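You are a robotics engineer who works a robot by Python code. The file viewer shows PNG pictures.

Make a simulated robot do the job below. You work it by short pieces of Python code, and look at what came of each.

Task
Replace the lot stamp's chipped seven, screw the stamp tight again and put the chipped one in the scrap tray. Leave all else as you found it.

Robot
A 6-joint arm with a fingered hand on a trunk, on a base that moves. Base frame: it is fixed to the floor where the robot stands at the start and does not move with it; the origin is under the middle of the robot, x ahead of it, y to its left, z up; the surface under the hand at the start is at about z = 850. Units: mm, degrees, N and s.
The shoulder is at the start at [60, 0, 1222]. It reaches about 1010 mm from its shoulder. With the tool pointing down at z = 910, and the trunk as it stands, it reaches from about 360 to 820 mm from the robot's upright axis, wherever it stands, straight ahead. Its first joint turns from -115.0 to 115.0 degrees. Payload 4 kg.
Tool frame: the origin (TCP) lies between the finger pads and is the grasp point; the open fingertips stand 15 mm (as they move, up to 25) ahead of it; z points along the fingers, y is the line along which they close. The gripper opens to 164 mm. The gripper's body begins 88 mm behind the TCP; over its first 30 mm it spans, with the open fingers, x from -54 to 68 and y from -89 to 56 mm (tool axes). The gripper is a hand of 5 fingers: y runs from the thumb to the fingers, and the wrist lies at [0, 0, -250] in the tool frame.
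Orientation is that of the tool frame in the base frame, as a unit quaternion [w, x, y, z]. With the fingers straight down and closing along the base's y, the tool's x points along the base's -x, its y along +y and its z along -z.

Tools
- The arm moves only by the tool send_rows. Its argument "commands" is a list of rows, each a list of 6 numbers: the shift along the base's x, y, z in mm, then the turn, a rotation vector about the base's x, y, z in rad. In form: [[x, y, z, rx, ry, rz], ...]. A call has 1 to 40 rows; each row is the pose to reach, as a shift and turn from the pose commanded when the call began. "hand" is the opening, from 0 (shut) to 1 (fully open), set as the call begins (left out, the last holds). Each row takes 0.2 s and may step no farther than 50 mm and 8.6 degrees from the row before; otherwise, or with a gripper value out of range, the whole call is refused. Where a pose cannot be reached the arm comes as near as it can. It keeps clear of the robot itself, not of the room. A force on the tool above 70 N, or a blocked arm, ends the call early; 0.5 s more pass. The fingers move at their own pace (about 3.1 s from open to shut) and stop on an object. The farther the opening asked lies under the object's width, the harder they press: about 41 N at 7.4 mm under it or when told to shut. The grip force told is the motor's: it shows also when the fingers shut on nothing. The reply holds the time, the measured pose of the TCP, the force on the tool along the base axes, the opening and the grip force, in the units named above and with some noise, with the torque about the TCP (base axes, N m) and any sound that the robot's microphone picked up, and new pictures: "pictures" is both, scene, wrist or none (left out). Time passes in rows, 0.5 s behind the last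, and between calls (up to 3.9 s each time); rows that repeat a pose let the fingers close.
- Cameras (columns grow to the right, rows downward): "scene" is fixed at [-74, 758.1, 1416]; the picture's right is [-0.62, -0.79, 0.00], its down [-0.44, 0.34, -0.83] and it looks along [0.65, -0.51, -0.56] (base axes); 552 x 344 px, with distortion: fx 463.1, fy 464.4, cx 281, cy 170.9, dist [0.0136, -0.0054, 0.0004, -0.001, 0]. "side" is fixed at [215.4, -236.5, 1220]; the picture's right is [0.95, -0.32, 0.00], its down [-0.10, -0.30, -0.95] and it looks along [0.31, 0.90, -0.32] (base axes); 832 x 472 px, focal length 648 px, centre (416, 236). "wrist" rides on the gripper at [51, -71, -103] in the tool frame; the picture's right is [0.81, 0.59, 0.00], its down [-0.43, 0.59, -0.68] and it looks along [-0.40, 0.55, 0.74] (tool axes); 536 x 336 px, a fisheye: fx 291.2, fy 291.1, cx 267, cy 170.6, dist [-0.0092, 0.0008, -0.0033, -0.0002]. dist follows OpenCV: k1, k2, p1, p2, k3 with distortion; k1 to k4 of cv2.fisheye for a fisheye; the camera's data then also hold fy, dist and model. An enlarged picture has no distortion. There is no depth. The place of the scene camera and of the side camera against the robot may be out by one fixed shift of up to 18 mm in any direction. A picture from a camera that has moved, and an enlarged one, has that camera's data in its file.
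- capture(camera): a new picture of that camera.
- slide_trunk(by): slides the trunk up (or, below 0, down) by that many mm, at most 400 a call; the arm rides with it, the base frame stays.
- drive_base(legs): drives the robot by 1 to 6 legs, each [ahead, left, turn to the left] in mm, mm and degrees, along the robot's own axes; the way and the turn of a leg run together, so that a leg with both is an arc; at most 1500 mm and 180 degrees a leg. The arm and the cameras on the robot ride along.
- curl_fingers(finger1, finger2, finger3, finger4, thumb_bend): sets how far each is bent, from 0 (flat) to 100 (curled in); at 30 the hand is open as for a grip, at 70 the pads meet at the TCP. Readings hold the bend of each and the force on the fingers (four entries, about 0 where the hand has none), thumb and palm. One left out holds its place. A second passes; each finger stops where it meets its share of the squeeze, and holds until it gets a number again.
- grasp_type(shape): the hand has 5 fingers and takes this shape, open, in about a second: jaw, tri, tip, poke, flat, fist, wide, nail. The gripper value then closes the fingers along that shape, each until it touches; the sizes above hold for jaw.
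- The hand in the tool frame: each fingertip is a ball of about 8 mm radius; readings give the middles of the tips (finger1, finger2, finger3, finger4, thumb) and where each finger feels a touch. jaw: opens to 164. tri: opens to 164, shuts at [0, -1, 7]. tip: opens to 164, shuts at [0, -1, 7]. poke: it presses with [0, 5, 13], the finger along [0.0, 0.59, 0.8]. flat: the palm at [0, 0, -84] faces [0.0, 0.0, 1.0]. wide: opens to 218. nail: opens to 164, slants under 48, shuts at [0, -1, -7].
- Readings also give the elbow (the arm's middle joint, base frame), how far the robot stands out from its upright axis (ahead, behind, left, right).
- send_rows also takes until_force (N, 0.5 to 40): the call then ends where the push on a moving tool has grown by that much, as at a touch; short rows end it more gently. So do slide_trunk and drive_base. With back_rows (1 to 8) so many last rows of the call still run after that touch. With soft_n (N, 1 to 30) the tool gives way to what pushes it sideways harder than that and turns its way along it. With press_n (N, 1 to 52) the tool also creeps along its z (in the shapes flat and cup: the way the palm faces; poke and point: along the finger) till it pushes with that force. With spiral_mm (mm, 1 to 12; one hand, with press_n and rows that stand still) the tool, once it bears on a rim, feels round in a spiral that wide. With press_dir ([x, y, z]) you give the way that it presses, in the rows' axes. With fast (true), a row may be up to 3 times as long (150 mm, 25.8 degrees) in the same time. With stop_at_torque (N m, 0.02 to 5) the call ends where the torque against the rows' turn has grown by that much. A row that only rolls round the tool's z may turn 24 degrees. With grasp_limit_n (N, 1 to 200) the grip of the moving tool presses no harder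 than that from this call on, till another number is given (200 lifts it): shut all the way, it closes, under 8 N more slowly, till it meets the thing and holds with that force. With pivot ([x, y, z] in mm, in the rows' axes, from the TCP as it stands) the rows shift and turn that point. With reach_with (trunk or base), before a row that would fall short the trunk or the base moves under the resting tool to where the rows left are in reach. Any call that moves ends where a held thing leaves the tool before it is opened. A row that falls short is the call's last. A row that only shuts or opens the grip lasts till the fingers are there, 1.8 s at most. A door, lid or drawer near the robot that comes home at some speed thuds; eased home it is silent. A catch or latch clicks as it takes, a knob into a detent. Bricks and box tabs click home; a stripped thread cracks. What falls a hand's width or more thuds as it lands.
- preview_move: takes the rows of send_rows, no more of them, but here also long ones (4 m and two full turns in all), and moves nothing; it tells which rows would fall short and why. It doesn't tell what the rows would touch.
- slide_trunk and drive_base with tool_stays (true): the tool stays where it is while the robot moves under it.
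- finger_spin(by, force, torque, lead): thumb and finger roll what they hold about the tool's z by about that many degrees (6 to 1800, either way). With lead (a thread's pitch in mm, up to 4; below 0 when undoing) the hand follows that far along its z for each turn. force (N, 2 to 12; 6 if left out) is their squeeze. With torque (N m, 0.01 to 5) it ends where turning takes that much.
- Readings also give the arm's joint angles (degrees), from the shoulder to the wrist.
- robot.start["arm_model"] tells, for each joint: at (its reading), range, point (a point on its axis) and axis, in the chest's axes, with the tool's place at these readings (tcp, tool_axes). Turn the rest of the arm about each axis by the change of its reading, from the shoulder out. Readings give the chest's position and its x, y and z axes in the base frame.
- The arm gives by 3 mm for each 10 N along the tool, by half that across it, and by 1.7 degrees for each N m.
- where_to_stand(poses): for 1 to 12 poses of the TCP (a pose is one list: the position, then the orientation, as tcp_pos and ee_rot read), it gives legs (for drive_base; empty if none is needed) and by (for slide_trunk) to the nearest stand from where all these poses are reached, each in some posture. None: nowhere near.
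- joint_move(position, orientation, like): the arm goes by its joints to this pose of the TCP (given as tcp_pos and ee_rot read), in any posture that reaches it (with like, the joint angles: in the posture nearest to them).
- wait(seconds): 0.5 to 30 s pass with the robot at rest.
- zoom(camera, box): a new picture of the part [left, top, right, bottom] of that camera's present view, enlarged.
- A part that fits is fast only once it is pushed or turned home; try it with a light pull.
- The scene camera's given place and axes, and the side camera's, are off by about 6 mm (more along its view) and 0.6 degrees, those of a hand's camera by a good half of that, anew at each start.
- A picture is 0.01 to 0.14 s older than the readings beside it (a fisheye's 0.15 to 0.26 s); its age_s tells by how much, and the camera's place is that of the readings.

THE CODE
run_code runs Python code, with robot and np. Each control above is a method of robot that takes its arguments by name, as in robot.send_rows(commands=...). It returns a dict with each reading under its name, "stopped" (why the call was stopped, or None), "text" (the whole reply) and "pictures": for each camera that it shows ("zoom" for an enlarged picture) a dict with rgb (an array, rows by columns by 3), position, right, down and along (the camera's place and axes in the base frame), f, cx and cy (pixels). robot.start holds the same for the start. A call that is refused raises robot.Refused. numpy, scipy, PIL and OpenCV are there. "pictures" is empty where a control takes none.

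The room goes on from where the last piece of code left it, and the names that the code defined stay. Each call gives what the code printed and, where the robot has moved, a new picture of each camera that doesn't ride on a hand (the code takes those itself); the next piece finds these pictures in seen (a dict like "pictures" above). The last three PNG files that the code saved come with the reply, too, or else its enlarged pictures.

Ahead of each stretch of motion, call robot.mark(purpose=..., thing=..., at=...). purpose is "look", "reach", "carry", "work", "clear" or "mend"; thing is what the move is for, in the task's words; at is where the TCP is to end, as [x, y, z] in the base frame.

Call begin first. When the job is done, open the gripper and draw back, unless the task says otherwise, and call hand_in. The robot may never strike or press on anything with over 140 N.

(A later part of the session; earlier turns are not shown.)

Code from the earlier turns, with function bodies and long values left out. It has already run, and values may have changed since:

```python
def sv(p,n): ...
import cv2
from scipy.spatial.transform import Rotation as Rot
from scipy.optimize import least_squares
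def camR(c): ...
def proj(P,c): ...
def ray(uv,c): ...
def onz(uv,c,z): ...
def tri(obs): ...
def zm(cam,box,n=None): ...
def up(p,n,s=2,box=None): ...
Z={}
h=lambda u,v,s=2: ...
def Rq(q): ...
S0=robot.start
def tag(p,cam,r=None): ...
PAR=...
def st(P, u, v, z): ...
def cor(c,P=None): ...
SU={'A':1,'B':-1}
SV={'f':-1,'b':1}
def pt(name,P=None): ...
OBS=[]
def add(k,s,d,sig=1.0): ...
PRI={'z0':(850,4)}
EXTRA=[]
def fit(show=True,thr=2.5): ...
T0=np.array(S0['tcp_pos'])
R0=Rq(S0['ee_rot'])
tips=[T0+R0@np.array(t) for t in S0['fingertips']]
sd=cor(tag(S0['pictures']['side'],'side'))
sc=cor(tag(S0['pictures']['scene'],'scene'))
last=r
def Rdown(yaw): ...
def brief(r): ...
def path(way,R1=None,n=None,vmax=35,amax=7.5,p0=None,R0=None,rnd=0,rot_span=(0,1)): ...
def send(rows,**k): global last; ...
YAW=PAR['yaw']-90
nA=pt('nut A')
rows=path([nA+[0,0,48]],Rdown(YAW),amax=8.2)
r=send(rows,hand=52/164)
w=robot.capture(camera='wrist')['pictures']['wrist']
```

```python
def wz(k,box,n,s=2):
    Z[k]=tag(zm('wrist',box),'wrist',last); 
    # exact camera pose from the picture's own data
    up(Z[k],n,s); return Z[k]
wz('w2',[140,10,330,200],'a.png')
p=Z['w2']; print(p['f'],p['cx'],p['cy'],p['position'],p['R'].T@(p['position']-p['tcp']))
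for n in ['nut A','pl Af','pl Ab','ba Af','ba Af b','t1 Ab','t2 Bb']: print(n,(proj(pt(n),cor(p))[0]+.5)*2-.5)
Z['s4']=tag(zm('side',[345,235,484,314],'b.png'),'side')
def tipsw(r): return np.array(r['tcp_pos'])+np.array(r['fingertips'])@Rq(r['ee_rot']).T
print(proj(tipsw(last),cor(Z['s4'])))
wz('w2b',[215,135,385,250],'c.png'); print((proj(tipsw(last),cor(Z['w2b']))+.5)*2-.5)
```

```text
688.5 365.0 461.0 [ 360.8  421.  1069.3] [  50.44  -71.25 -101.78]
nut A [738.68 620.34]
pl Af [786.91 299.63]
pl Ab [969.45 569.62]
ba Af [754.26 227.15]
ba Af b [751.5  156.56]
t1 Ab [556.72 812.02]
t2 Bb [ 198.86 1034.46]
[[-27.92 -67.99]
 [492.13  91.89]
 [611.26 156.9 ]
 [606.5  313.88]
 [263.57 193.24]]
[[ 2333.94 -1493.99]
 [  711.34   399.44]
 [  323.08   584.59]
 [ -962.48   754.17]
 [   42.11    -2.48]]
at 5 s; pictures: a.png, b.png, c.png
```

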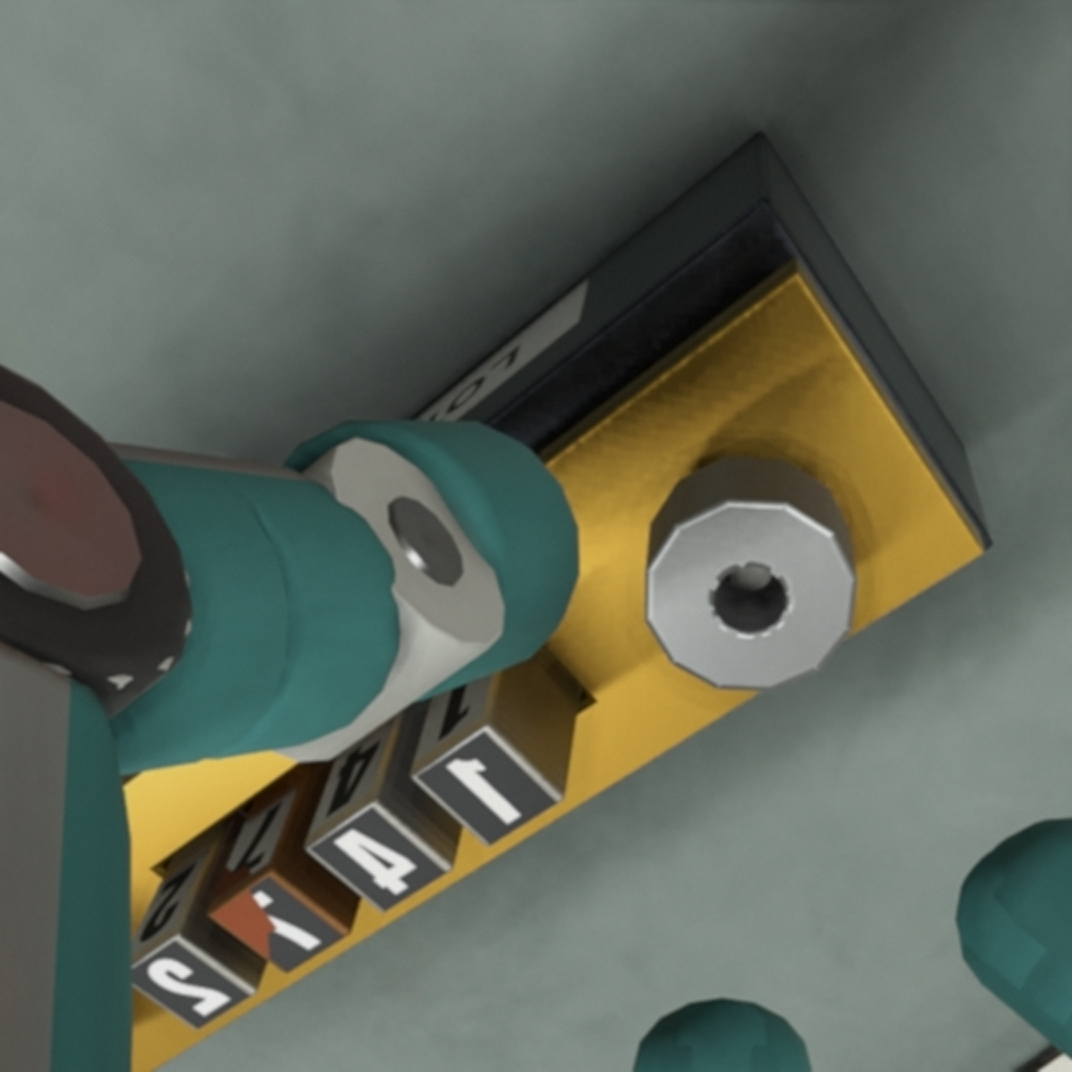

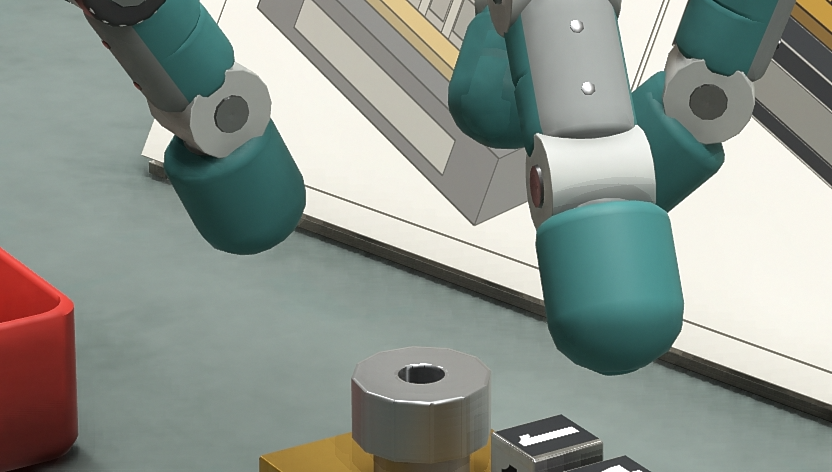

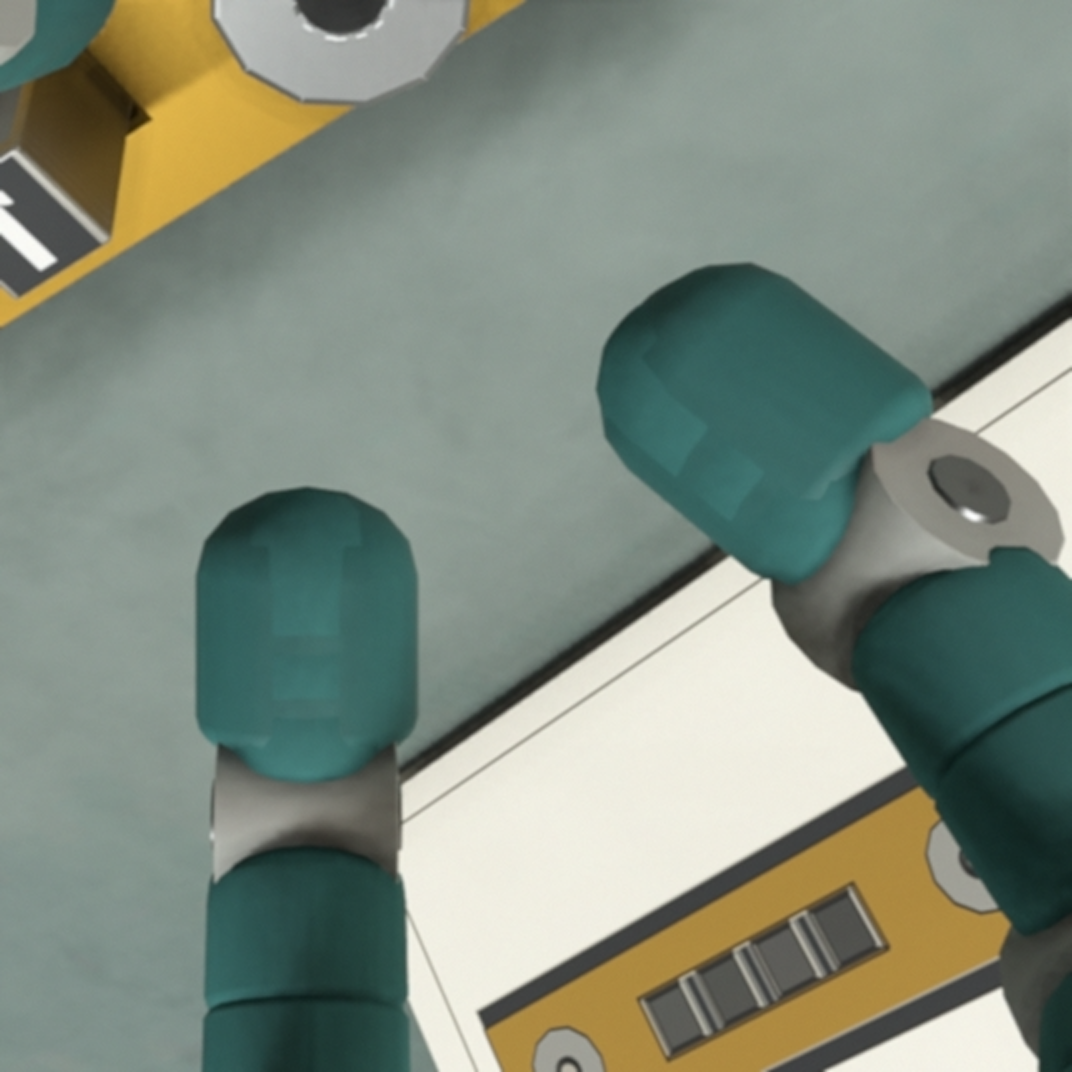

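```python
add('w2',2,{'nut A':(750,597),'pl Af':(797,275),'pl Ab':(985,549),'ba Af':(764,201),'ba Af b':(761,131),'t1 Af':(486,726),'t1 Ab':(563,798),'t1 Bb':(490,845),'t1 Bf':(413,777),'t4 Af':(375,804),'t4 Ab':(454,869),'t4 Bb':(386,912),'t4 Bf':(307,849),'t7 Af':(272,873),'t7 Ab':(350,931),'t7 Bb':(287,973),'t2 Af':(178,935),'t2 Ab':(257,991),'t2 Bb':(198,1029),'sl Ab':(597,700),'sl Bf':(151,868)},0.8)
def loose(k,a=.4,b=.08):
    for i in range(6): PAR[k+'_%d'%i]=0.; PRI[k+'_%d'%i]=(0,a if i<3 else b)
loose('w1');loose('w2')
fit()
print(pt('nut A'),pt('nut B'))
print(proj(tipsw(last),cor(Z['s4'])))
print((proj(tipsw(last),cor(Z['w2b']))+.5)*2-.5)
for i in range(4):
    q=robot.capture(camera='wrist'); print(q['pictures']['wrist']['position'],q['pictures']['wrist']['along'],q.get('tcp_pos'),q.get('time'))
```

```text
rms 0.5986497125222477
cx=455.62(0.60), cy=319.36(0.61), yaw=12.52(0.21), z0=852.04(1.59), hb=33.49(0.28), Lb=94.91(0.46), Wb=27.74(0.17), Lp=95.16(0.46), Wp=21.72(0.14), zp=45.45(0.32), tp=5.53(0.18), Ln=72.23(0.36), zn=65.75(0.42), pit=20.05(0.10), tu=6.61(0.05), tv=7.17(0.05), zt=69.65(0.42), Ls=38.75(0.21), Ws=9.00(0.12), side0=2.51(3.84), side1=0.95(4.12), side2=-2.23(3.53), side3=-0.03(0.11), side4=0.19(0.12), side5=-0.25(0.22), scene0=0.00(3.91), scene1=0.45(4.11), scene2=-0.43(3.68), scene3=-0.09(0.14), scene4=-0.18(0.19), scene5=0.37(0.22), wrist0=-0.86(0.76), wrist1=2.59(0.78), wrist2=1.95(1.61), wrist3=0.20(0.14), wrist4=0.31(0.14), wrist5=0.06(0.21), sh0=8.15(3.90), sh1=4.53(3.57), sh2=-8.61(4.19)
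[439.96 389.87 917.79] [471.28 248.84 917.79]
[[-25.63 -63.45]
 [498.34  98.05]
 [618.53 163.84]
 [614.13 323.27]
 [267.86 200.43]]
[[ 2395.69 -1621.81]
 [  707.49   383.33]
 [  313.03   574.41]
 [ -999.57   750.19]
 [   21.84   -29.98]]
[ 360.8  421.  1069.3] [ 0.62 -0.27 -0.74] None None
[ 360.8  421.  1069.3] [ 0.62 -0.27 -0.74] None None
[ 360.8  421.  1069.3] [ 0.62 -0.27 -0.74] None None
[ 360.8  421.  1069.3] [ 0.62 -0.27 -0.74] None None
at 5 s; pictures: none, as the robot has not moved
```

```python
nA=pt('nut A')
r=send(path([nA+[0,0,0]],Rdown(YAW),n=5),hand=36/164)
wz('w3',[170,70,370,260],'a.png'); Z['s5']=tag(zm('side',[345,260,484,339],'b.png'),'side')
print((proj(pt('nut A'),cor(Z['w3']))+.5)*2-.5)
```

```text
t 6.4 tcp [439.2, 391.4, 917.3] rot [  0.16  -0.02 -77.5 ] F [1.0, 0.3, 1.2] T [0.01, -0.02, 0.01] w 36.5 gf 0.1 ff [0.1, 0.1, 0.0, 0.0, 0.1, 0.0] stopped None
   tips [[110.8, -35.6, -8.8], [15.3, 21.0, 6.2], [-14.6, 20.1, 6.1], [-112.0, -36.0, -9.6], [-0.9, -25.5, 5.3]]
    ["joints allow a turn about the tool's z of: [140.0, -200.0]"]
[[504.41 520.92]]
at 6 s; pictures: scene, side, a.png, b.png
```

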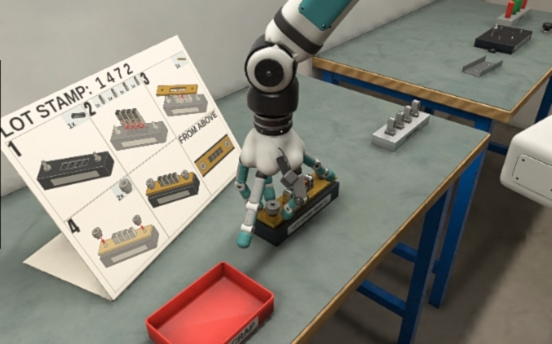

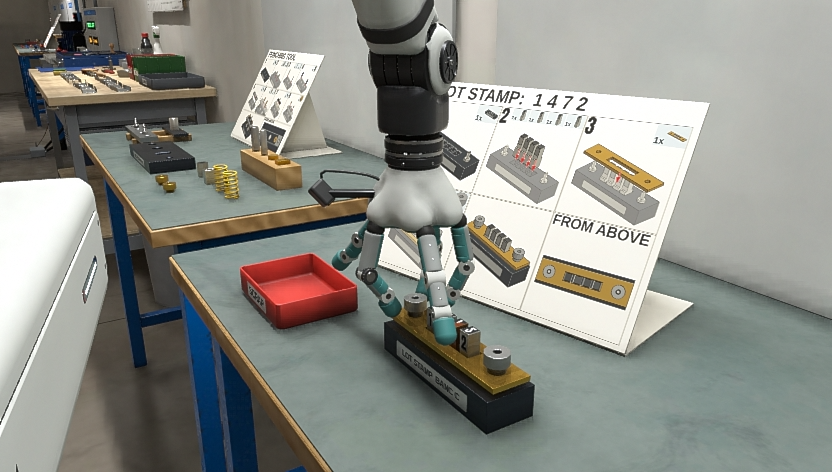

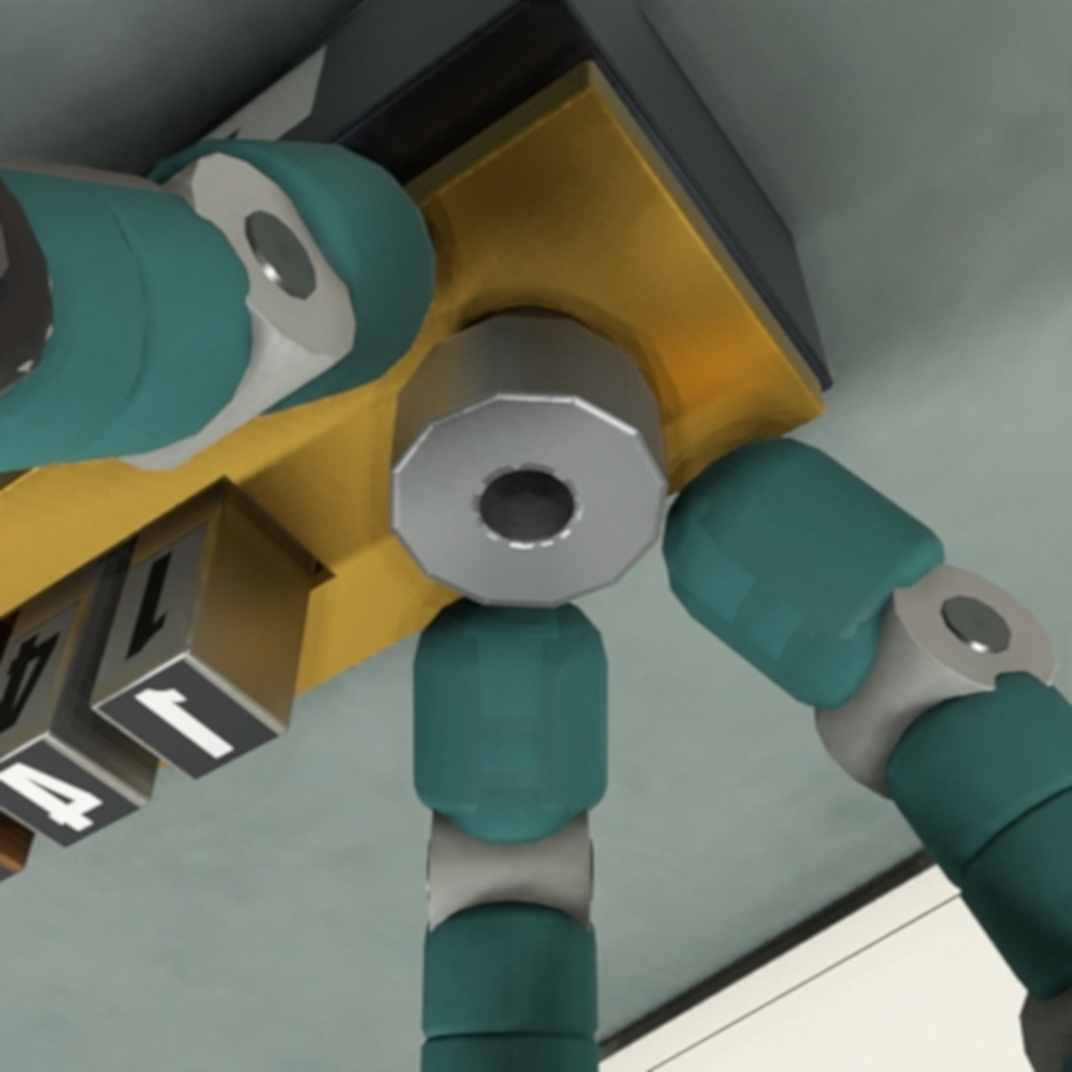

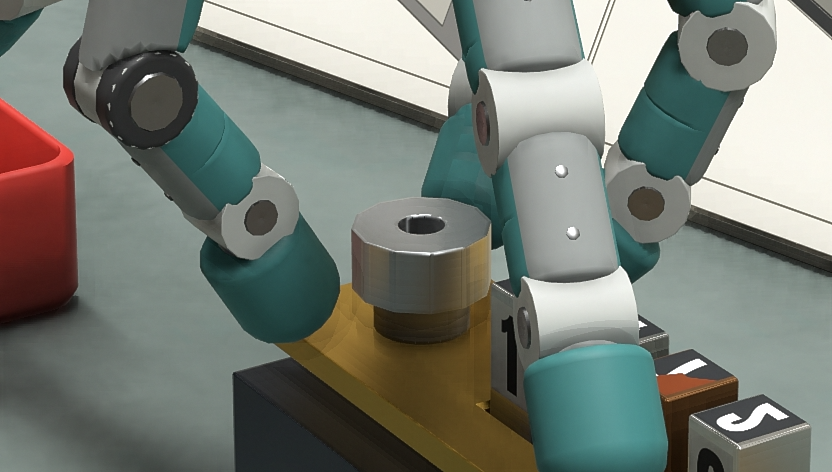

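```python
add('w3',2,{'nut A':(527,504),'pl Af':(594,92),'pl Af b':(590,61),'pl Ab':(826,409),'ba Ab':(833,383),'ba Ab b':(794,238),'t1 Af':(190,654),'t1 Ab':(288,732),'t1 Bb':(197,778),'t1 Bf':(94,707),'t4 Af':(48,731),'t4 Ab':(150,803),'t4 Bb':(68,847),'sl Ab':(337,575),'sl Af':(224,476)},0.9)
for k in('w1','w2','w3'): loose(k,.6,.15)
fit()
def corf(k):
    c=cor(Z[k])
    if k+'_0' in PAR:
        c['position']=c['position']+np.array([PAR[k+'_%d'%i] for i in range(3)])
        R=camR(c)@Rot.from_rotvec(np.radians([PAR[k+'_%d'%i] for i in range(3,6)])).as_matrix().T
        c['right'],c['down'],c['along']=R
    return c
WR=np.array([[0.81,0.59,0.0],[-0.43,0.59,-0.68],[-0.40,0.55,0.74]])
for k in('w1','w2','w3'):
    p=Z[k]; print(k,p['R'].T@(p['position']-p['tcp']),np.round(camR(p)@p['R'],4).tolist(),[round(PAR[k+'_%d'%i],2) for i in range(6)])
print(pt('nut A'),pt('nut B'))
print((proj(tipsw(last),corf('w3'))+.5)*2-.5)
print(proj(tipsw(last),cor(Z['s5'])))
```

```text
rms 0.6388417344092098
cx=456.40(0.77), cy=319.60(0.76), yaw=12.55(0.21), z0=851.38(1.57), hb=33.47(0.27), Lb=95.50(0.44), Wb=27.89(0.16), Lp=95.73(0.44), Wp=21.76(0.12), zp=45.56(0.30), tp=5.65(0.17), Ln=72.70(0.34), zn=65.80(0.40), pit=20.18(0.09), tu=6.65(0.04), tv=7.21(0.05), zt=69.79(0.40), Ls=38.89(0.20), Ws=9.13(0.10), side0=3.65(3.85), side1=-2.10(4.07), side2=-2.64(3.53), side3=0.06(0.11), side4=0.16(0.12), side5=-0.15(0.22), scene0=-1.29(3.91), scene1=3.53(4.06), scene2=0.04(3.68), scene3=-0.16(0.13), scene4=-0.23(0.19), scene5=0.34(0.22), wrist0=-0.67(0.86), wrist1=2.67(0.84), wrist2=1.14(1.57), wrist3=0.21(0.13), wrist4=0.17(0.13), wrist5=0.11(0.21), sh0=7.63(3.89), sh1=4.63(3.59), sh2=-8.41(4.16)
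w1 [  49.79  -71.71 -103.76] [[0.8085, 0.5885, -0.0034], [-0.4353, 0.5941, -0.6764], [-0.3961, 0.5484, 0.7365]] [np.float64(-0.13), np.float64(0.14), np.float64(0.46), np.float64(0.0), np.float64(0.03), np.float64(0.09)]
w2 [  50.44  -71.25 -101.78] [[0.8098, 0.5868, -0.0014], [-0.4327, 0.5955, -0.6769], [-0.3964, 0.5487, 0.7361]] [np.float64(0.22), np.float64(0.57), np.float64(-1.04), np.float64(0.17), np.float64(0.02), np.float64(-0.01)]
w3 [  49.85  -70.39 -102.41] [[0.8101, 0.5863, -0.0013], [-0.4321, 0.5956, -0.6771], [-0.3962, 0.5491, 0.7359]] [np.float64(-0.13), np.float64(-0.73), np.float64(0.49), np.float64(-0.16), np.float64(0.03), np.float64(-0.11)]
[440.61 390.56 917.18] [472.19 248.64 917.18]
[[ 2137.57 -1069.88]
 [  779.7    516.22]
 [  528.92   637.56]
 [ -542.08   825.21]
 [  345.79   271.43]]
[[-20.69  34.99]
 [464.68 202.62]
 [546.21 257.89]
 [587.99 463.63]
 [296.03 282.85]]
at 6 s; pictures: none, as the robot has not moved
```

```python
robot.mark(purpose='work',thing='unscrew the first nut',at=[float(x) for x in pt('nut A')+[0,0,2]])
last=robot.finger_spin(by=-360,force=10,lead=-1.25); brief(last)
wz('w4',[170,70,370,260],'a.png'); Z['s6']=tag(zm('side',[345,260,484,339],'b.png'),'side')
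```

```text
t 71.5 tcp [434.4, 384.2, 919.7] rot [  0.55  -1.84 111.85] F [0.6, -0.5, 0.0] T [0.03, -0.02, -0.03] w 53.2 gf 0.1 ff [0.1, 0.0, 0.1, 0.0, 0.0, 0.0] stopped it turns too hard, or the strokes slip, at about 1.62 N m
   tips [[114.0, -37.8, -12.8], [20.2, 27.1, 6.0], [-19.8, 27.5, 6.1], [-110.7, -35.1, -10.0], [-0.6, -33.7, 6.3]]
    ['mean force: [-3.69, -1.37, -1.22]', 'fingers rolled: -221.0', 'strokes: 7', 'stopped: it turns too hard, or the strokes slip, at about 1.62 N m']
at 72 s; pictures: scene, side, a.png, b.png
```

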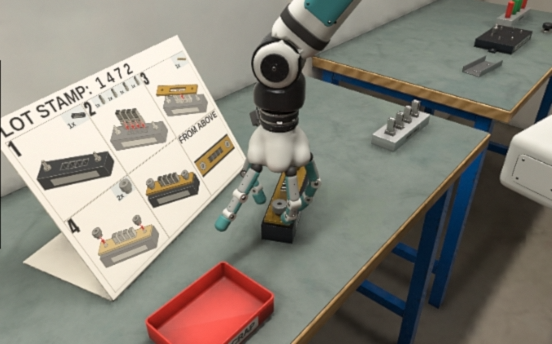

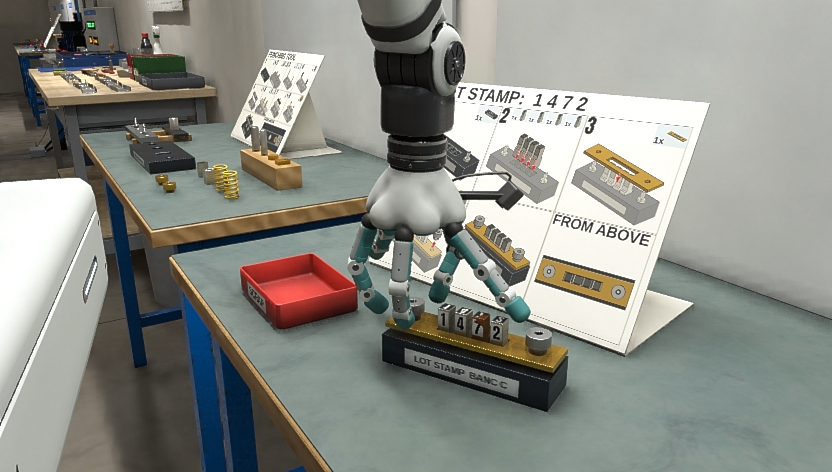

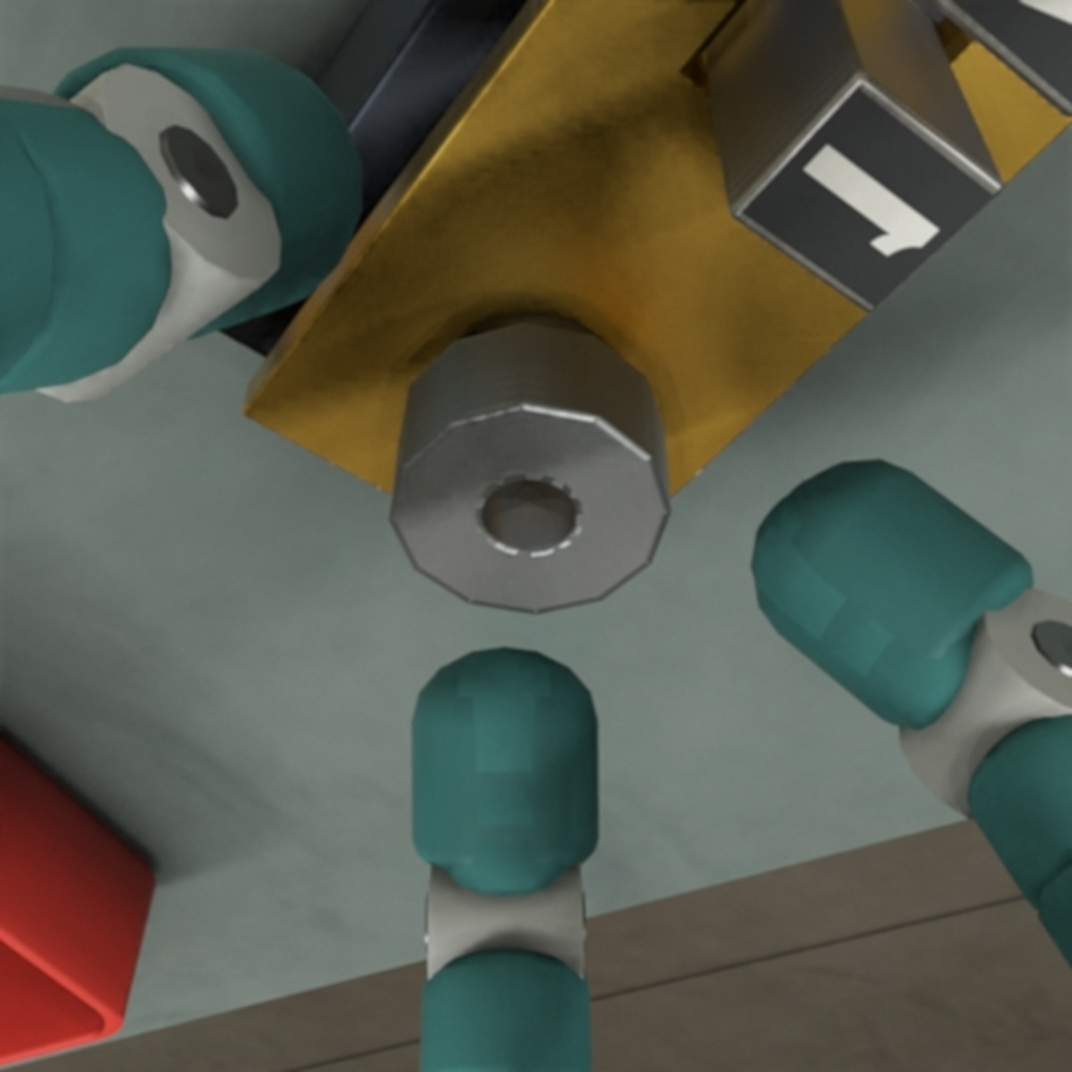

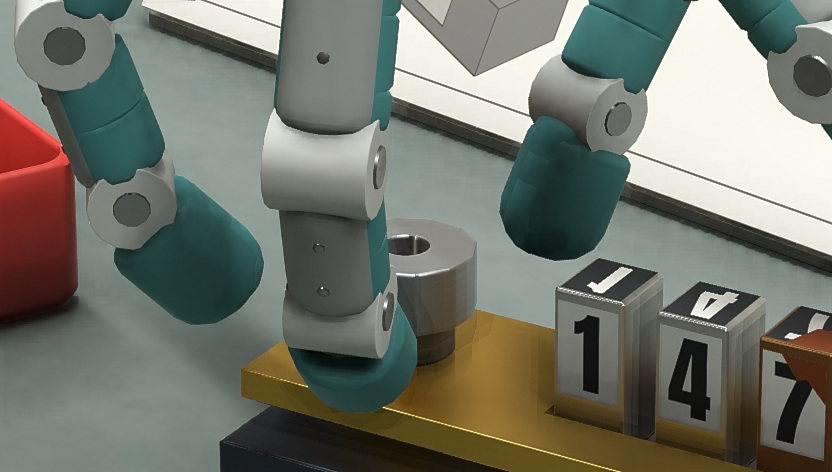

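```python
print(last['text'])
Z['s7']=tag(zm('side',[375,290,575,415],'a.png'),'side')
Z['c3']=tag(zm('scene',[235,155,335,250]),'scene'); up(Z['c3'],'b.png')
w=robot.capture(camera='wrist')['pictures']['wrist']; Z['w4f']=tag(w,'wrist',last); up(w,'c.png')
```

```text
time: 71.5
tcp_pos: [434.4, 384.2, 919.7]
ee_rot: [-0.005, 0.828, -0.56, -0.016]
wrist_force: [0.6, -0.5, 0.0]
mean force: [-3.69, -1.37, -1.22]
wrist_torque: [0.03, -0.02, -0.03]
gripper_width: 53.2
gripper_force: 0.1
shape: tip
bend: [0.0, 58.0, 57.0, 0.0, 57.0]
finger forces: [0.1, 0.0, 0.1, 0.0, 0.0, 0.0]
fingertips: [[114.0, -37.8, -12.8], [20.2, 27.1, 6.0], [-19.8, 27.5, 6.1], [-110.7, -35.1, -10.0], [-0.6, -33.7, 6.3]]
joint angles: [-44.7, 39.8, 0.0, 102.8, 3.4, 37.0, -159.8]
elbow: [243.9, 178.5, 1467.8]
trunk travel left (down, up): [-750.0, 240.0]
robot x, y, heading: [-0.8, 2.2, -0.3]
stands out: [550.0, 308.0, 512.0, 308.0]
chest position: [1.9, 2.8, 1221.3]
chest axes: [[1.0, -0.0001, -0.0011], [0.0001, 1.0, -0.0023], [0.0011, 0.0023, 1.0]]
fingers rolled: -221.0
strokes: 7
stopped: it turns too hard, or the strokes slip, at about 1.62 N m
at 72 s; pictures: a.png, b.png, c.png
```

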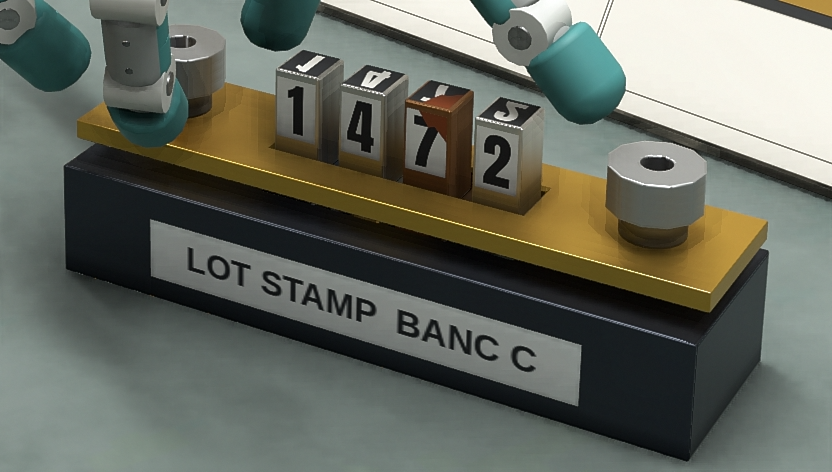

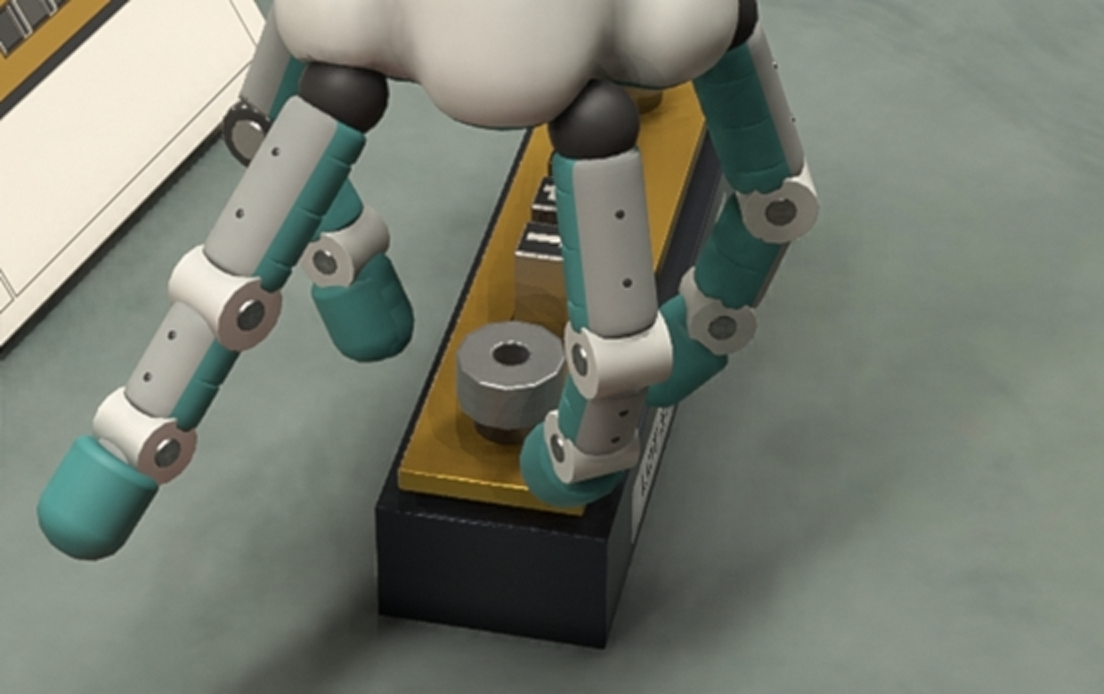

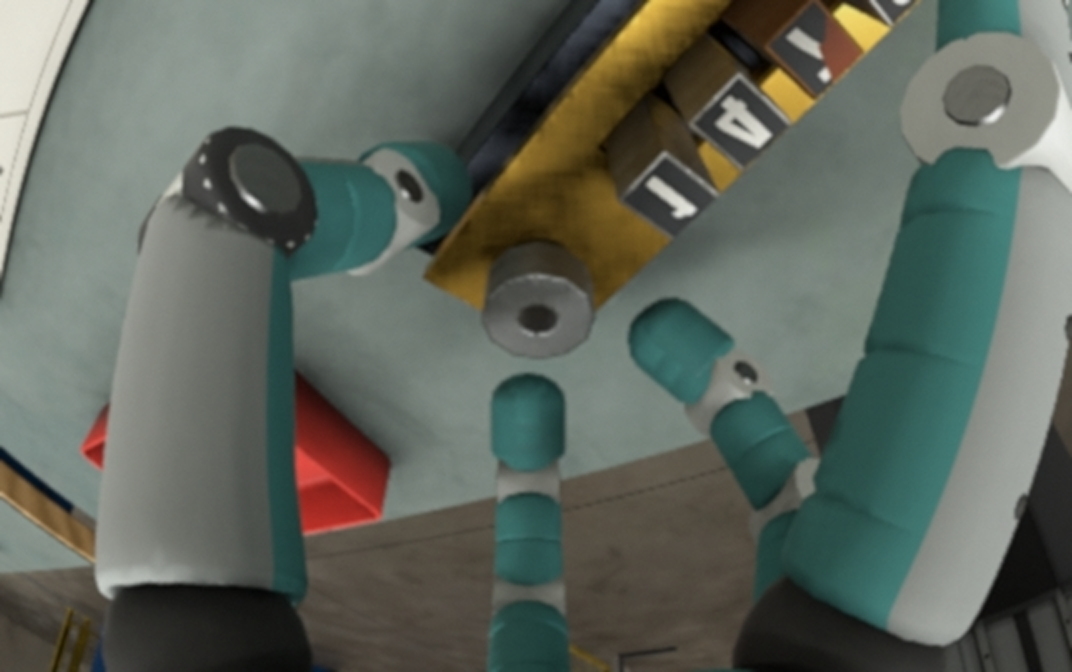

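```python
ORIG=dict(PAR); CUR=dict(PAR)
def fitpose(obs,keys=('cx','cy','yaw'),base=None,show=True):
    P=dict(base or CUR); O=[(cor(Z[k]),n,np.array(h(*uv,s))) for k,s,d in obs for n,uv in d.items()]
    def res(x):
        P.update(zip(keys,x)); return np.concatenate([proj(pt(n,P),c)[0]-uv for c,n,uv in O])
    s=least_squares(res,[P[k] for k in keys]); res(s.x)
    if show: print({k:round(float(P[k]),2) for k in keys},'rms px',round(float(np.sqrt(np.mean(s.fun**2))),2))
    return P
o7=('s7',1,{'nut B':(657,162),'pl Af':(78,121),'pl Bf':(711,294),'pl Bb':(768,222),'ba Af':(65,166),'ba Af b':(67,268),'ba Bf':(695,346),'ba Bf b':(687,461),'ba Bb':(768,251),'ba Bb b':(760,361),'t1 Af':(276,68),'t2 Bf':(518,129),'t2 Bb':(543,106)})
o3=('c3',2,{'ba Ab':(376,507),'ba Ab b':(379,612),'ba Af b':(605,648),'ba Af':(608,538),'pl Ab':(399,472)})
fitpose([o7]);fitpose([o3]);CUR=fitpose([o7,o3])
print(pt('nut A',CUR),pt('nut B',CUR))
print(tri([((407,245),cor(Z['s6'])),(h(511,353),cor(Z['c3']))]), tri([((421,223),cor(Z['s5'])),(h(367,341),cor(Z['c1']))]))
print(proj(pt('nut A',CUR),cor(Z['s6'])),proj(pt('nut A',ORIG),cor(Z['s5'])),proj(pt('nut A',CUR),cor(Z['c3']))*2+.5)
fitpose([('w4',2,{'pl Ab':(245,411),'t1 Ab':(734,213),'t1 Bb':(862,79),'t1 Bf':(1002,187),'t1 Af':(872,309),'sl Ab':(682,70)})])
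print(onz(h(531,517),cor(Z['w4']),917.3))
```

```text
{'cx': 480.77, 'cy': 324.87, 'yaw': 39.52} rms px 1.46
{'cx': 481.52, 'cy': 324.82, 'yaw': 39.99} rms px 0.46
{'cx': 480.72, 'cy': 324.77, 'yaw': 39.57} rms px 1.3
[434.42 380.81 917.18] [527.03 268.72 917.18]
(array([434.54, 380.75, 918.33]), [0.06039316562016842, 0.06039316562032152]) (array([440.65, 390.81, 917.55]), [0.014986444030093743, 0.01498644403025645])
[[406.53 250.47]] [[421.19 225.45]] [[511.26 357.41]]
{'cx': 480.22, 'cy': 324.81, 'yaw': 39.49} rms px 1.43
[432.68 381.15 917.3 ]
at 72 s; pictures: none, as the robot has not moved
```

```python
CAMT=np.array([50.6,-71.1,-102.8])
WRn=np.mean([camR(Z[k])@Z[k]['R'] for k in('w1','w2','w3','w4')],axis=0); u_,s_,v_=np.linalg.svd(WRn); WRn=u_@v_
def camtcp(p):
    R=camR(p).T@WRn; return p['position']-R@CAMT,R
def eul(R): return np.degrees(Rot.from_matrix(R@np.diag([-1.,1,-1])).as_euler('xyz'))
for k in('w1','w2','w3','w4'): t,R=camtcp(Z[k]); print(k,t,eul(R),Z[k]['tcp'],eul(Z[k]['R']))
cmdp=(np.array(last['tcp_pos'])+camtcp(Z['w4'])[0])/2; cmdR=camtcp(Z['w4'])[1]; psi=111.85
def mkrows(poses):
    rows=[];prev=np.zeros(3)
    for p,R in poses:
        rv=Rot.from_matrix(R@cmdR.T).as_rotvec(); a=np.linalg.norm(rv)
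        if a>1e-6:
            alt=rv*(1-2*np.pi/a)
            if np.linalg.norm(alt-prev)<np.linalg.norm(rv-prev): rv=alt
        prev=rv; rows.append([float(x) for x in np.r_[np.array(p)-cmdp,rv]])
    return rows
def ease(n): 
    t=np.arange(1,n+1)/n; return 3*t*t-2*t**3
def trap(total,vmax,ramp=2):
    # steps with short ramps; returns fractions
    n=1
    while True:
        w=np.array([min(1,(i+1)/(ramp+.5),(n-i)/(ramp+.5)) for i in range(n)])
        if abs(total)*w.max()/w.sum()<=vmax: return np.cumsum(w)/w.sum()
        n+=1
LOG=[]
def go(poses,quiet=False,**k):
    global last,cmdp,cmdR
    last=robot.send_rows(commands=mkrows(poses),**k)
    if not quiet: brief(last)
    if last['stopped']:
        cmdp=np.array(last['tcp_pos'],float); cmdR=Rq(last['ee_rot'])
    else:
        cmdp,cmdR=np.array(poses[-1][0],float),poses[-1][1]
    LOG.append((last['time'],cmdp.copy(),np.array(last['tcp_pos']),last['wrist_force'],last['stopped']))
    return last
NA=np.array([434.6,381.0]); top=918.2
up_=np.r_[NA,top+21]
sl=Rot.from_matrix(Rdown(psi)@cmdR.T).as_rotvec()
poses=[(cmdp+(up_-cmdp)*np.array([s*s,s*s,s]),Rot.from_rotvec(sl*s).as_matrix()@cmdR) for s in ease(3)]
poses+=[(up_,Rdown(psi+(-72-psi)*s)) for s in trap(184,23.5)]
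psi=-72
poses+=[(up_+[0,0,-17*s],Rdown(psi)) for s in ease(3)]
robot.mark(purpose='mend',thing='grip the first nut anew, higher',at=[float(x) for x in poses[-1][0]])
print(len(poses),robot.preview_move(commands=mkrows(poses))['text'])
```

```text
w1 [ 410.95  376.91 1041.3 ] [-0.08  0.01 -0.06] [ 410.3  377.5 1040.4] [-0.11 -0.11  0.  ]
w2 [440.72 386.62 966.28] [ -0.16   0.03 -77.76] [440.8 386.7 967.3] [ -0.16   0.02 -77.82]
w3 [440.14 390.97 916.93] [  0.17  -0.02 -77.4 ] [439.2 391.4 917.3] [  0.16  -0.02 -77.5 ]
w4 [435.09 381.88 918.14] [  0.5   -1.98 111.74] [434.4 384.2 919.7] [  0.55  -1.84 111.85]
16 every row is in reach
fingertips at the last pose, as now bent (base frame): [[363.0, 479.0, 935.0], [454.0, 409.0, 916.0], [466.0, 371.0, 916.0], [434.0, 265.0, 931.0], [402.0, 371.0, 916.0]]
at 72 s; pictures: scene, side
```

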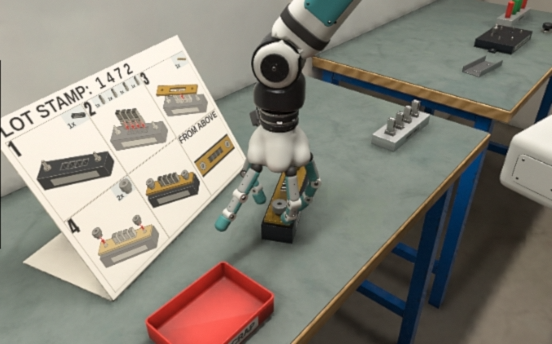

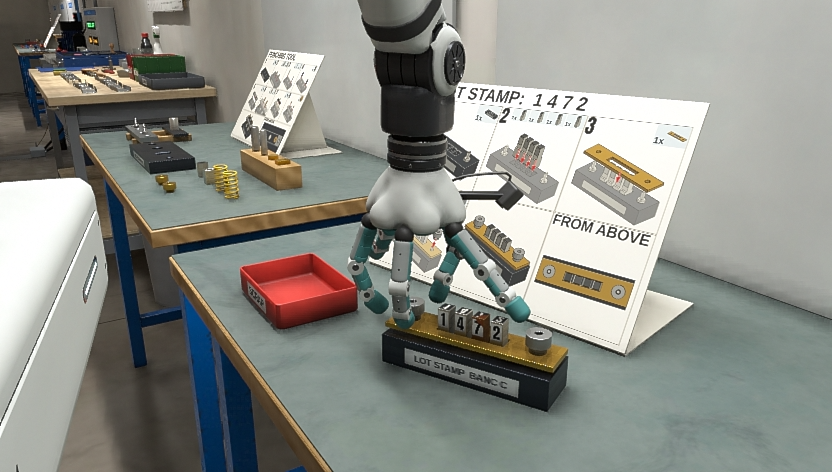

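```python
cmdp=camtcp(Z['w4'])[0]*0.75+0.25*np.array(last['tcp_pos'])
r=go(poses,hand=33/164)
wz('w5',[170,70,370,260],'a.png'); Z['s8']=tag(zm('side',[345,260,484,339],'b.png'),'side')
t,R=camtcp(Z['w5']); print(t,eul(R),cmdp, last['joint angles'])
print((proj(np.r_[NA,top],cor(Z['w5']))+.5)*2-.5)
```

```text
t 75.0 tcp [434.4, 382.8, 921.3] rot [ -0.19  -0.13 -72.02] F [-0.3, -0.2, 0.3] T [-0.03, 0.0, 0.0] w 32.7 gf 0.0 ff [0.0, 0.0, 0.0, 0.0, 0.1, 0.0] stopped None
   tips [[112.6, -37.1, -10.4], [13.4, 20.2, 6.8], [-13.8, 20.0, 6.9], [-113.4, -36.8, -11.1], [0.5, -24.3, 7.0]]
    ["joints allow a turn about the tool's z of: [140.0, -200.0]"]
[434.84 382.47 922.5 ] [ -0.11  -0.04 -72.1 ] [434.6 381.  922.2] [-45.5, 39.4, 0.0, 102.8, 0.2, 37.7, 27.4]
[[501.33 478.29]]
at 75 s; pictures: scene, side, a.png, b.png
```

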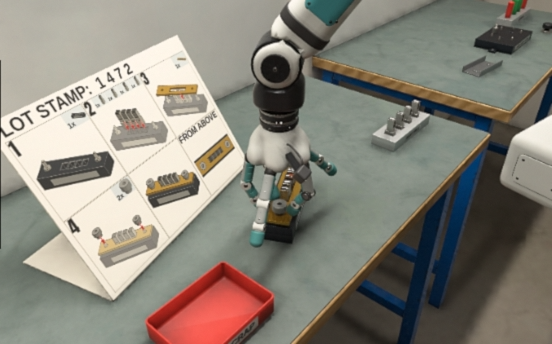

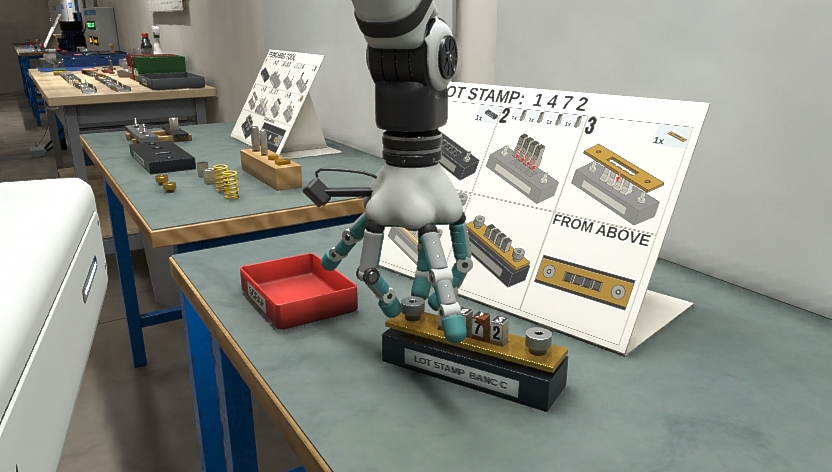

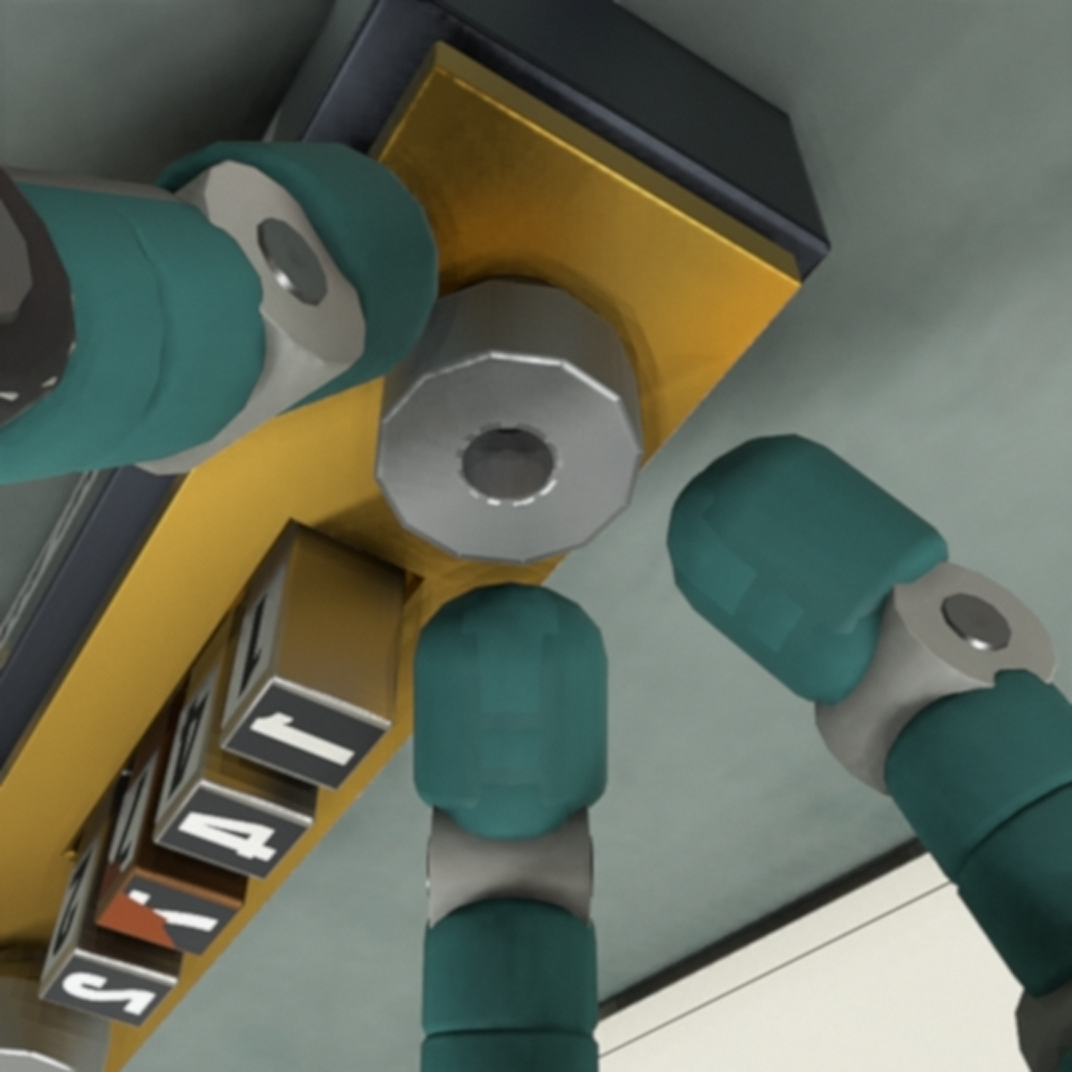

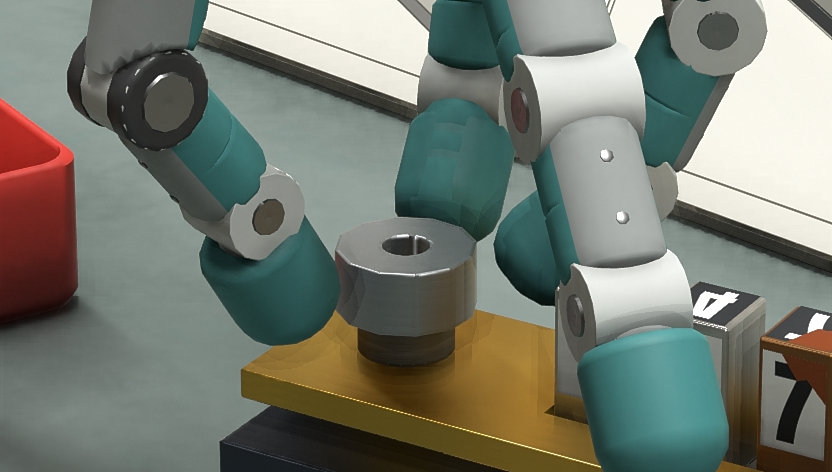

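```python
PAR.update(cx2=CUR['cx'],cy2=CUR['cy'],yaw2=CUR['yaw'],rise2=.7)
def p2(n):
    def f(P):
        Q=dict(P); Q.update(cx=P['cx2'],cy=P['cy2'],yaw=P['yaw2'])
        return pt(n,Q)+(np.array([0,0,P['rise2']]) if n=='nut A' else 0)
    return f
def add2(k,s,d,sig): add(k,s,[(p2(n),uv) for n,uv in d.items()],sig)
add2(*o7,1.2); add2('c3',2,{**o3[2],'nut A':(511,353)},.8); add2('s6',1,{'nut A':(407,245)},1.5)
add2('w4',2,{'nut A':(531,517),'pl Ab':(245,411),'t1 Ab':(734,213),'t1 Bb':(862,79),'t1 Bf':(1002,187),'t1 Af':(872,309),'sl Ab':(682,70)},1)
add2('w5',2,{'nut A':(508,463),'pl Af':(439,68),'pl Af b':(439,41),'pl Ab':(803,284),'ba Ab':(831,244),'ba Ab b':(790,116),'t1 Af':(273,677),'t1 Ab':(391,723),'t1 Bb':(337,790),'t1 Bf':(221,748),'t4 Af':(194,786),'t4 Ab':(313,821),'t4 Bb':(266,879),'t4 Bf':(155,845),'t2 Bb':(138,1026),'t2 Bf':(40,999),'sl Af':(291,518),'sl Ab':(424,577)},1)
for k in('w1','w2','w3','w4','w5'): loose(k,.5,.1)
fit()
for k in('w1','w2','w3','w4','w5'): print(k,np.array([PAR[k+'_%d'%i] for i in range(6)]))
print(p2('nut A')(PAR))
def toolcam(p):
    c=dict(p); c['position']=CAMT.copy(); c['right'],c['down'],c['along']=WRn; c['R']=np.eye(3); return cor(c)
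for k in('w3','w4','w5'):
    c=corf(k); tc=toolcam(Z[k]); R=camR(c).T@camR(tc); t=c['position']-R@tc['position']
    n=pt('nut A') if k=='w3' else p2('nut A')(PAR)
    print(k,'tcp',t,'nut in tool',R.T@(n-t))
print((proj(last['fingertips'],toolcam(Z['w5']))+.5)*2-.5,(proj([[0,0,0],[0,0,4],[0,0,7]],toolcam(Z['w5']))+.5)*2-.5)
```

```text
rms 0.8492140362496393
cx=456.32(0.38), cy=319.52(0.39), yaw=12.59(0.20), z0=850.77(1.53), hb=33.61(0.22), Lb=95.84(0.39), Wb=28.02(0.13), Lp=95.96(0.38), Wp=21.84(0.11), zp=45.78(0.24), tp=5.62(0.16), Ln=73.07(0.30), zn=66.24(0.33), pit=20.28(0.08), tu=6.67(0.04), tv=7.25(0.04), zt=70.17(0.33), Ls=38.90(0.17), Ws=9.18(0.08), side0=4.47(3.81), side1=-3.90(3.91), side2=-2.17(3.48), side3=-0.02(0.08), side4=0.20(0.09), side5=-0.16(0.21), scene0=-2.73(3.86), scene1=5.10(3.91), scene2=0.10(3.61), scene3=-0.13(0.12), scene4=-0.27(0.17), scene5=0.42(0.21), wrist0=-0.32(0.46), wrist1=1.99(0.50), wrist2=0.39(1.53), wrist3=0.20(0.10), wrist4=0.16(0.09), wrist5=0.09(0.20), sh0=5.64(3.73), sh1=3.91(3.52), sh2=-6.71(3.98), cx2=480.83(0.40), cy2=324.67(0.41), yaw2=39.67(0.21), rise2=1.00(0.21)
  res c1 pl Af [-0.39 -2.72]
  res s7 115 [-2.2  -1.43]
  res s7 116 [-2.13 -1.33]
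  res w5 141 [-0.43  2.56]
  res w5 142 [-0.48 -3.04]
  res w5 145 [-0.59  2.75]
  res w5 148 [0.59 2.5 ]
w1 [-0.2   0.51  0.23  0.02  0.04  0.12]
w2 [ 0.43  0.66 -1.48  0.16  0.04  0.03]
w3 [ 0.09 -0.85 -0.12 -0.12  0.05 -0.04]
w4 [ 0.26 -0.06 -0.17  0.06  0.03  0.02]
w5 [-0.6  -0.28  1.5  -0.   -0.04 -0.14]
[434.18 380.91 918.02]
w3 tcp [440.11 389.85 916.82] nut in tool [ 0.9   0.49 -0.2 ]
w4 tcp [435.29 381.89 918.03] nut in tool [0.49 1.4  0.01]
w5 tcp [434.24 382.   924.05] nut in tool [-1.01 -0.38  6.04]
[[ 2146.4  -1081.66]
 [  743.91   526.92]
 [  523.81   637.82]
 [ -563.96   846.88]
 [  358.55   279.32]] [[518.   506.05]
 [517.96 479.09]
 [517.93 459.62]]
at 75 s; pictures: none, as the robot has not moved
```

```python
q=robot.zoom(camera='wrist',box=[170,70,370,260]); p=q['pictures']['zoom']; print(q['text'],p['position'],Z['w5']['position'],p['age_s'])
def shift(a,b,box):
    f=lambda x:cv2.cvtColor(x['rgb'],cv2.COLOR_RGB2GRAY)[box[1]:box[3],box[0]:box[2]].astype(np.float32)
    return cv2.phaseCorrelate(f(a),f(b))
print(shift(Z['w5'],p,[190,130,330,285]),shift(Z['w5'],p,[190,290,330,500]))
s=zm('side',[345,260,484,339]); print(shift(Z['s8'],s,[60,20,330,350]))
print(proj(np.array([434.6,382.5,922.3])+np.array(last['fingertips'])@Rdown(-72).T,cor(Z['s8'])))
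```

```text
2.46 times; it has an f, cx and cy of its own [ 351.8  408.9 1025.4] [ 351.8  408.9 1025.4] 0.227
((0.014418845182305517, -0.010326451238796608), 1.0048879351880815) ((0.005675841103197854, -0.0006874432042422995), 0.9977716861193072)
((-0.002262583817156383, -0.008608275652846942), 0.9981641346142616)
[[-81.97  35.95]
 [448.86 203.92]
 [537.57 251.78]
 [653.18 448.66]
 [296.52 287.98]]
at 75 s; pictures: 044_zoom.png, 045_zoom.png
```

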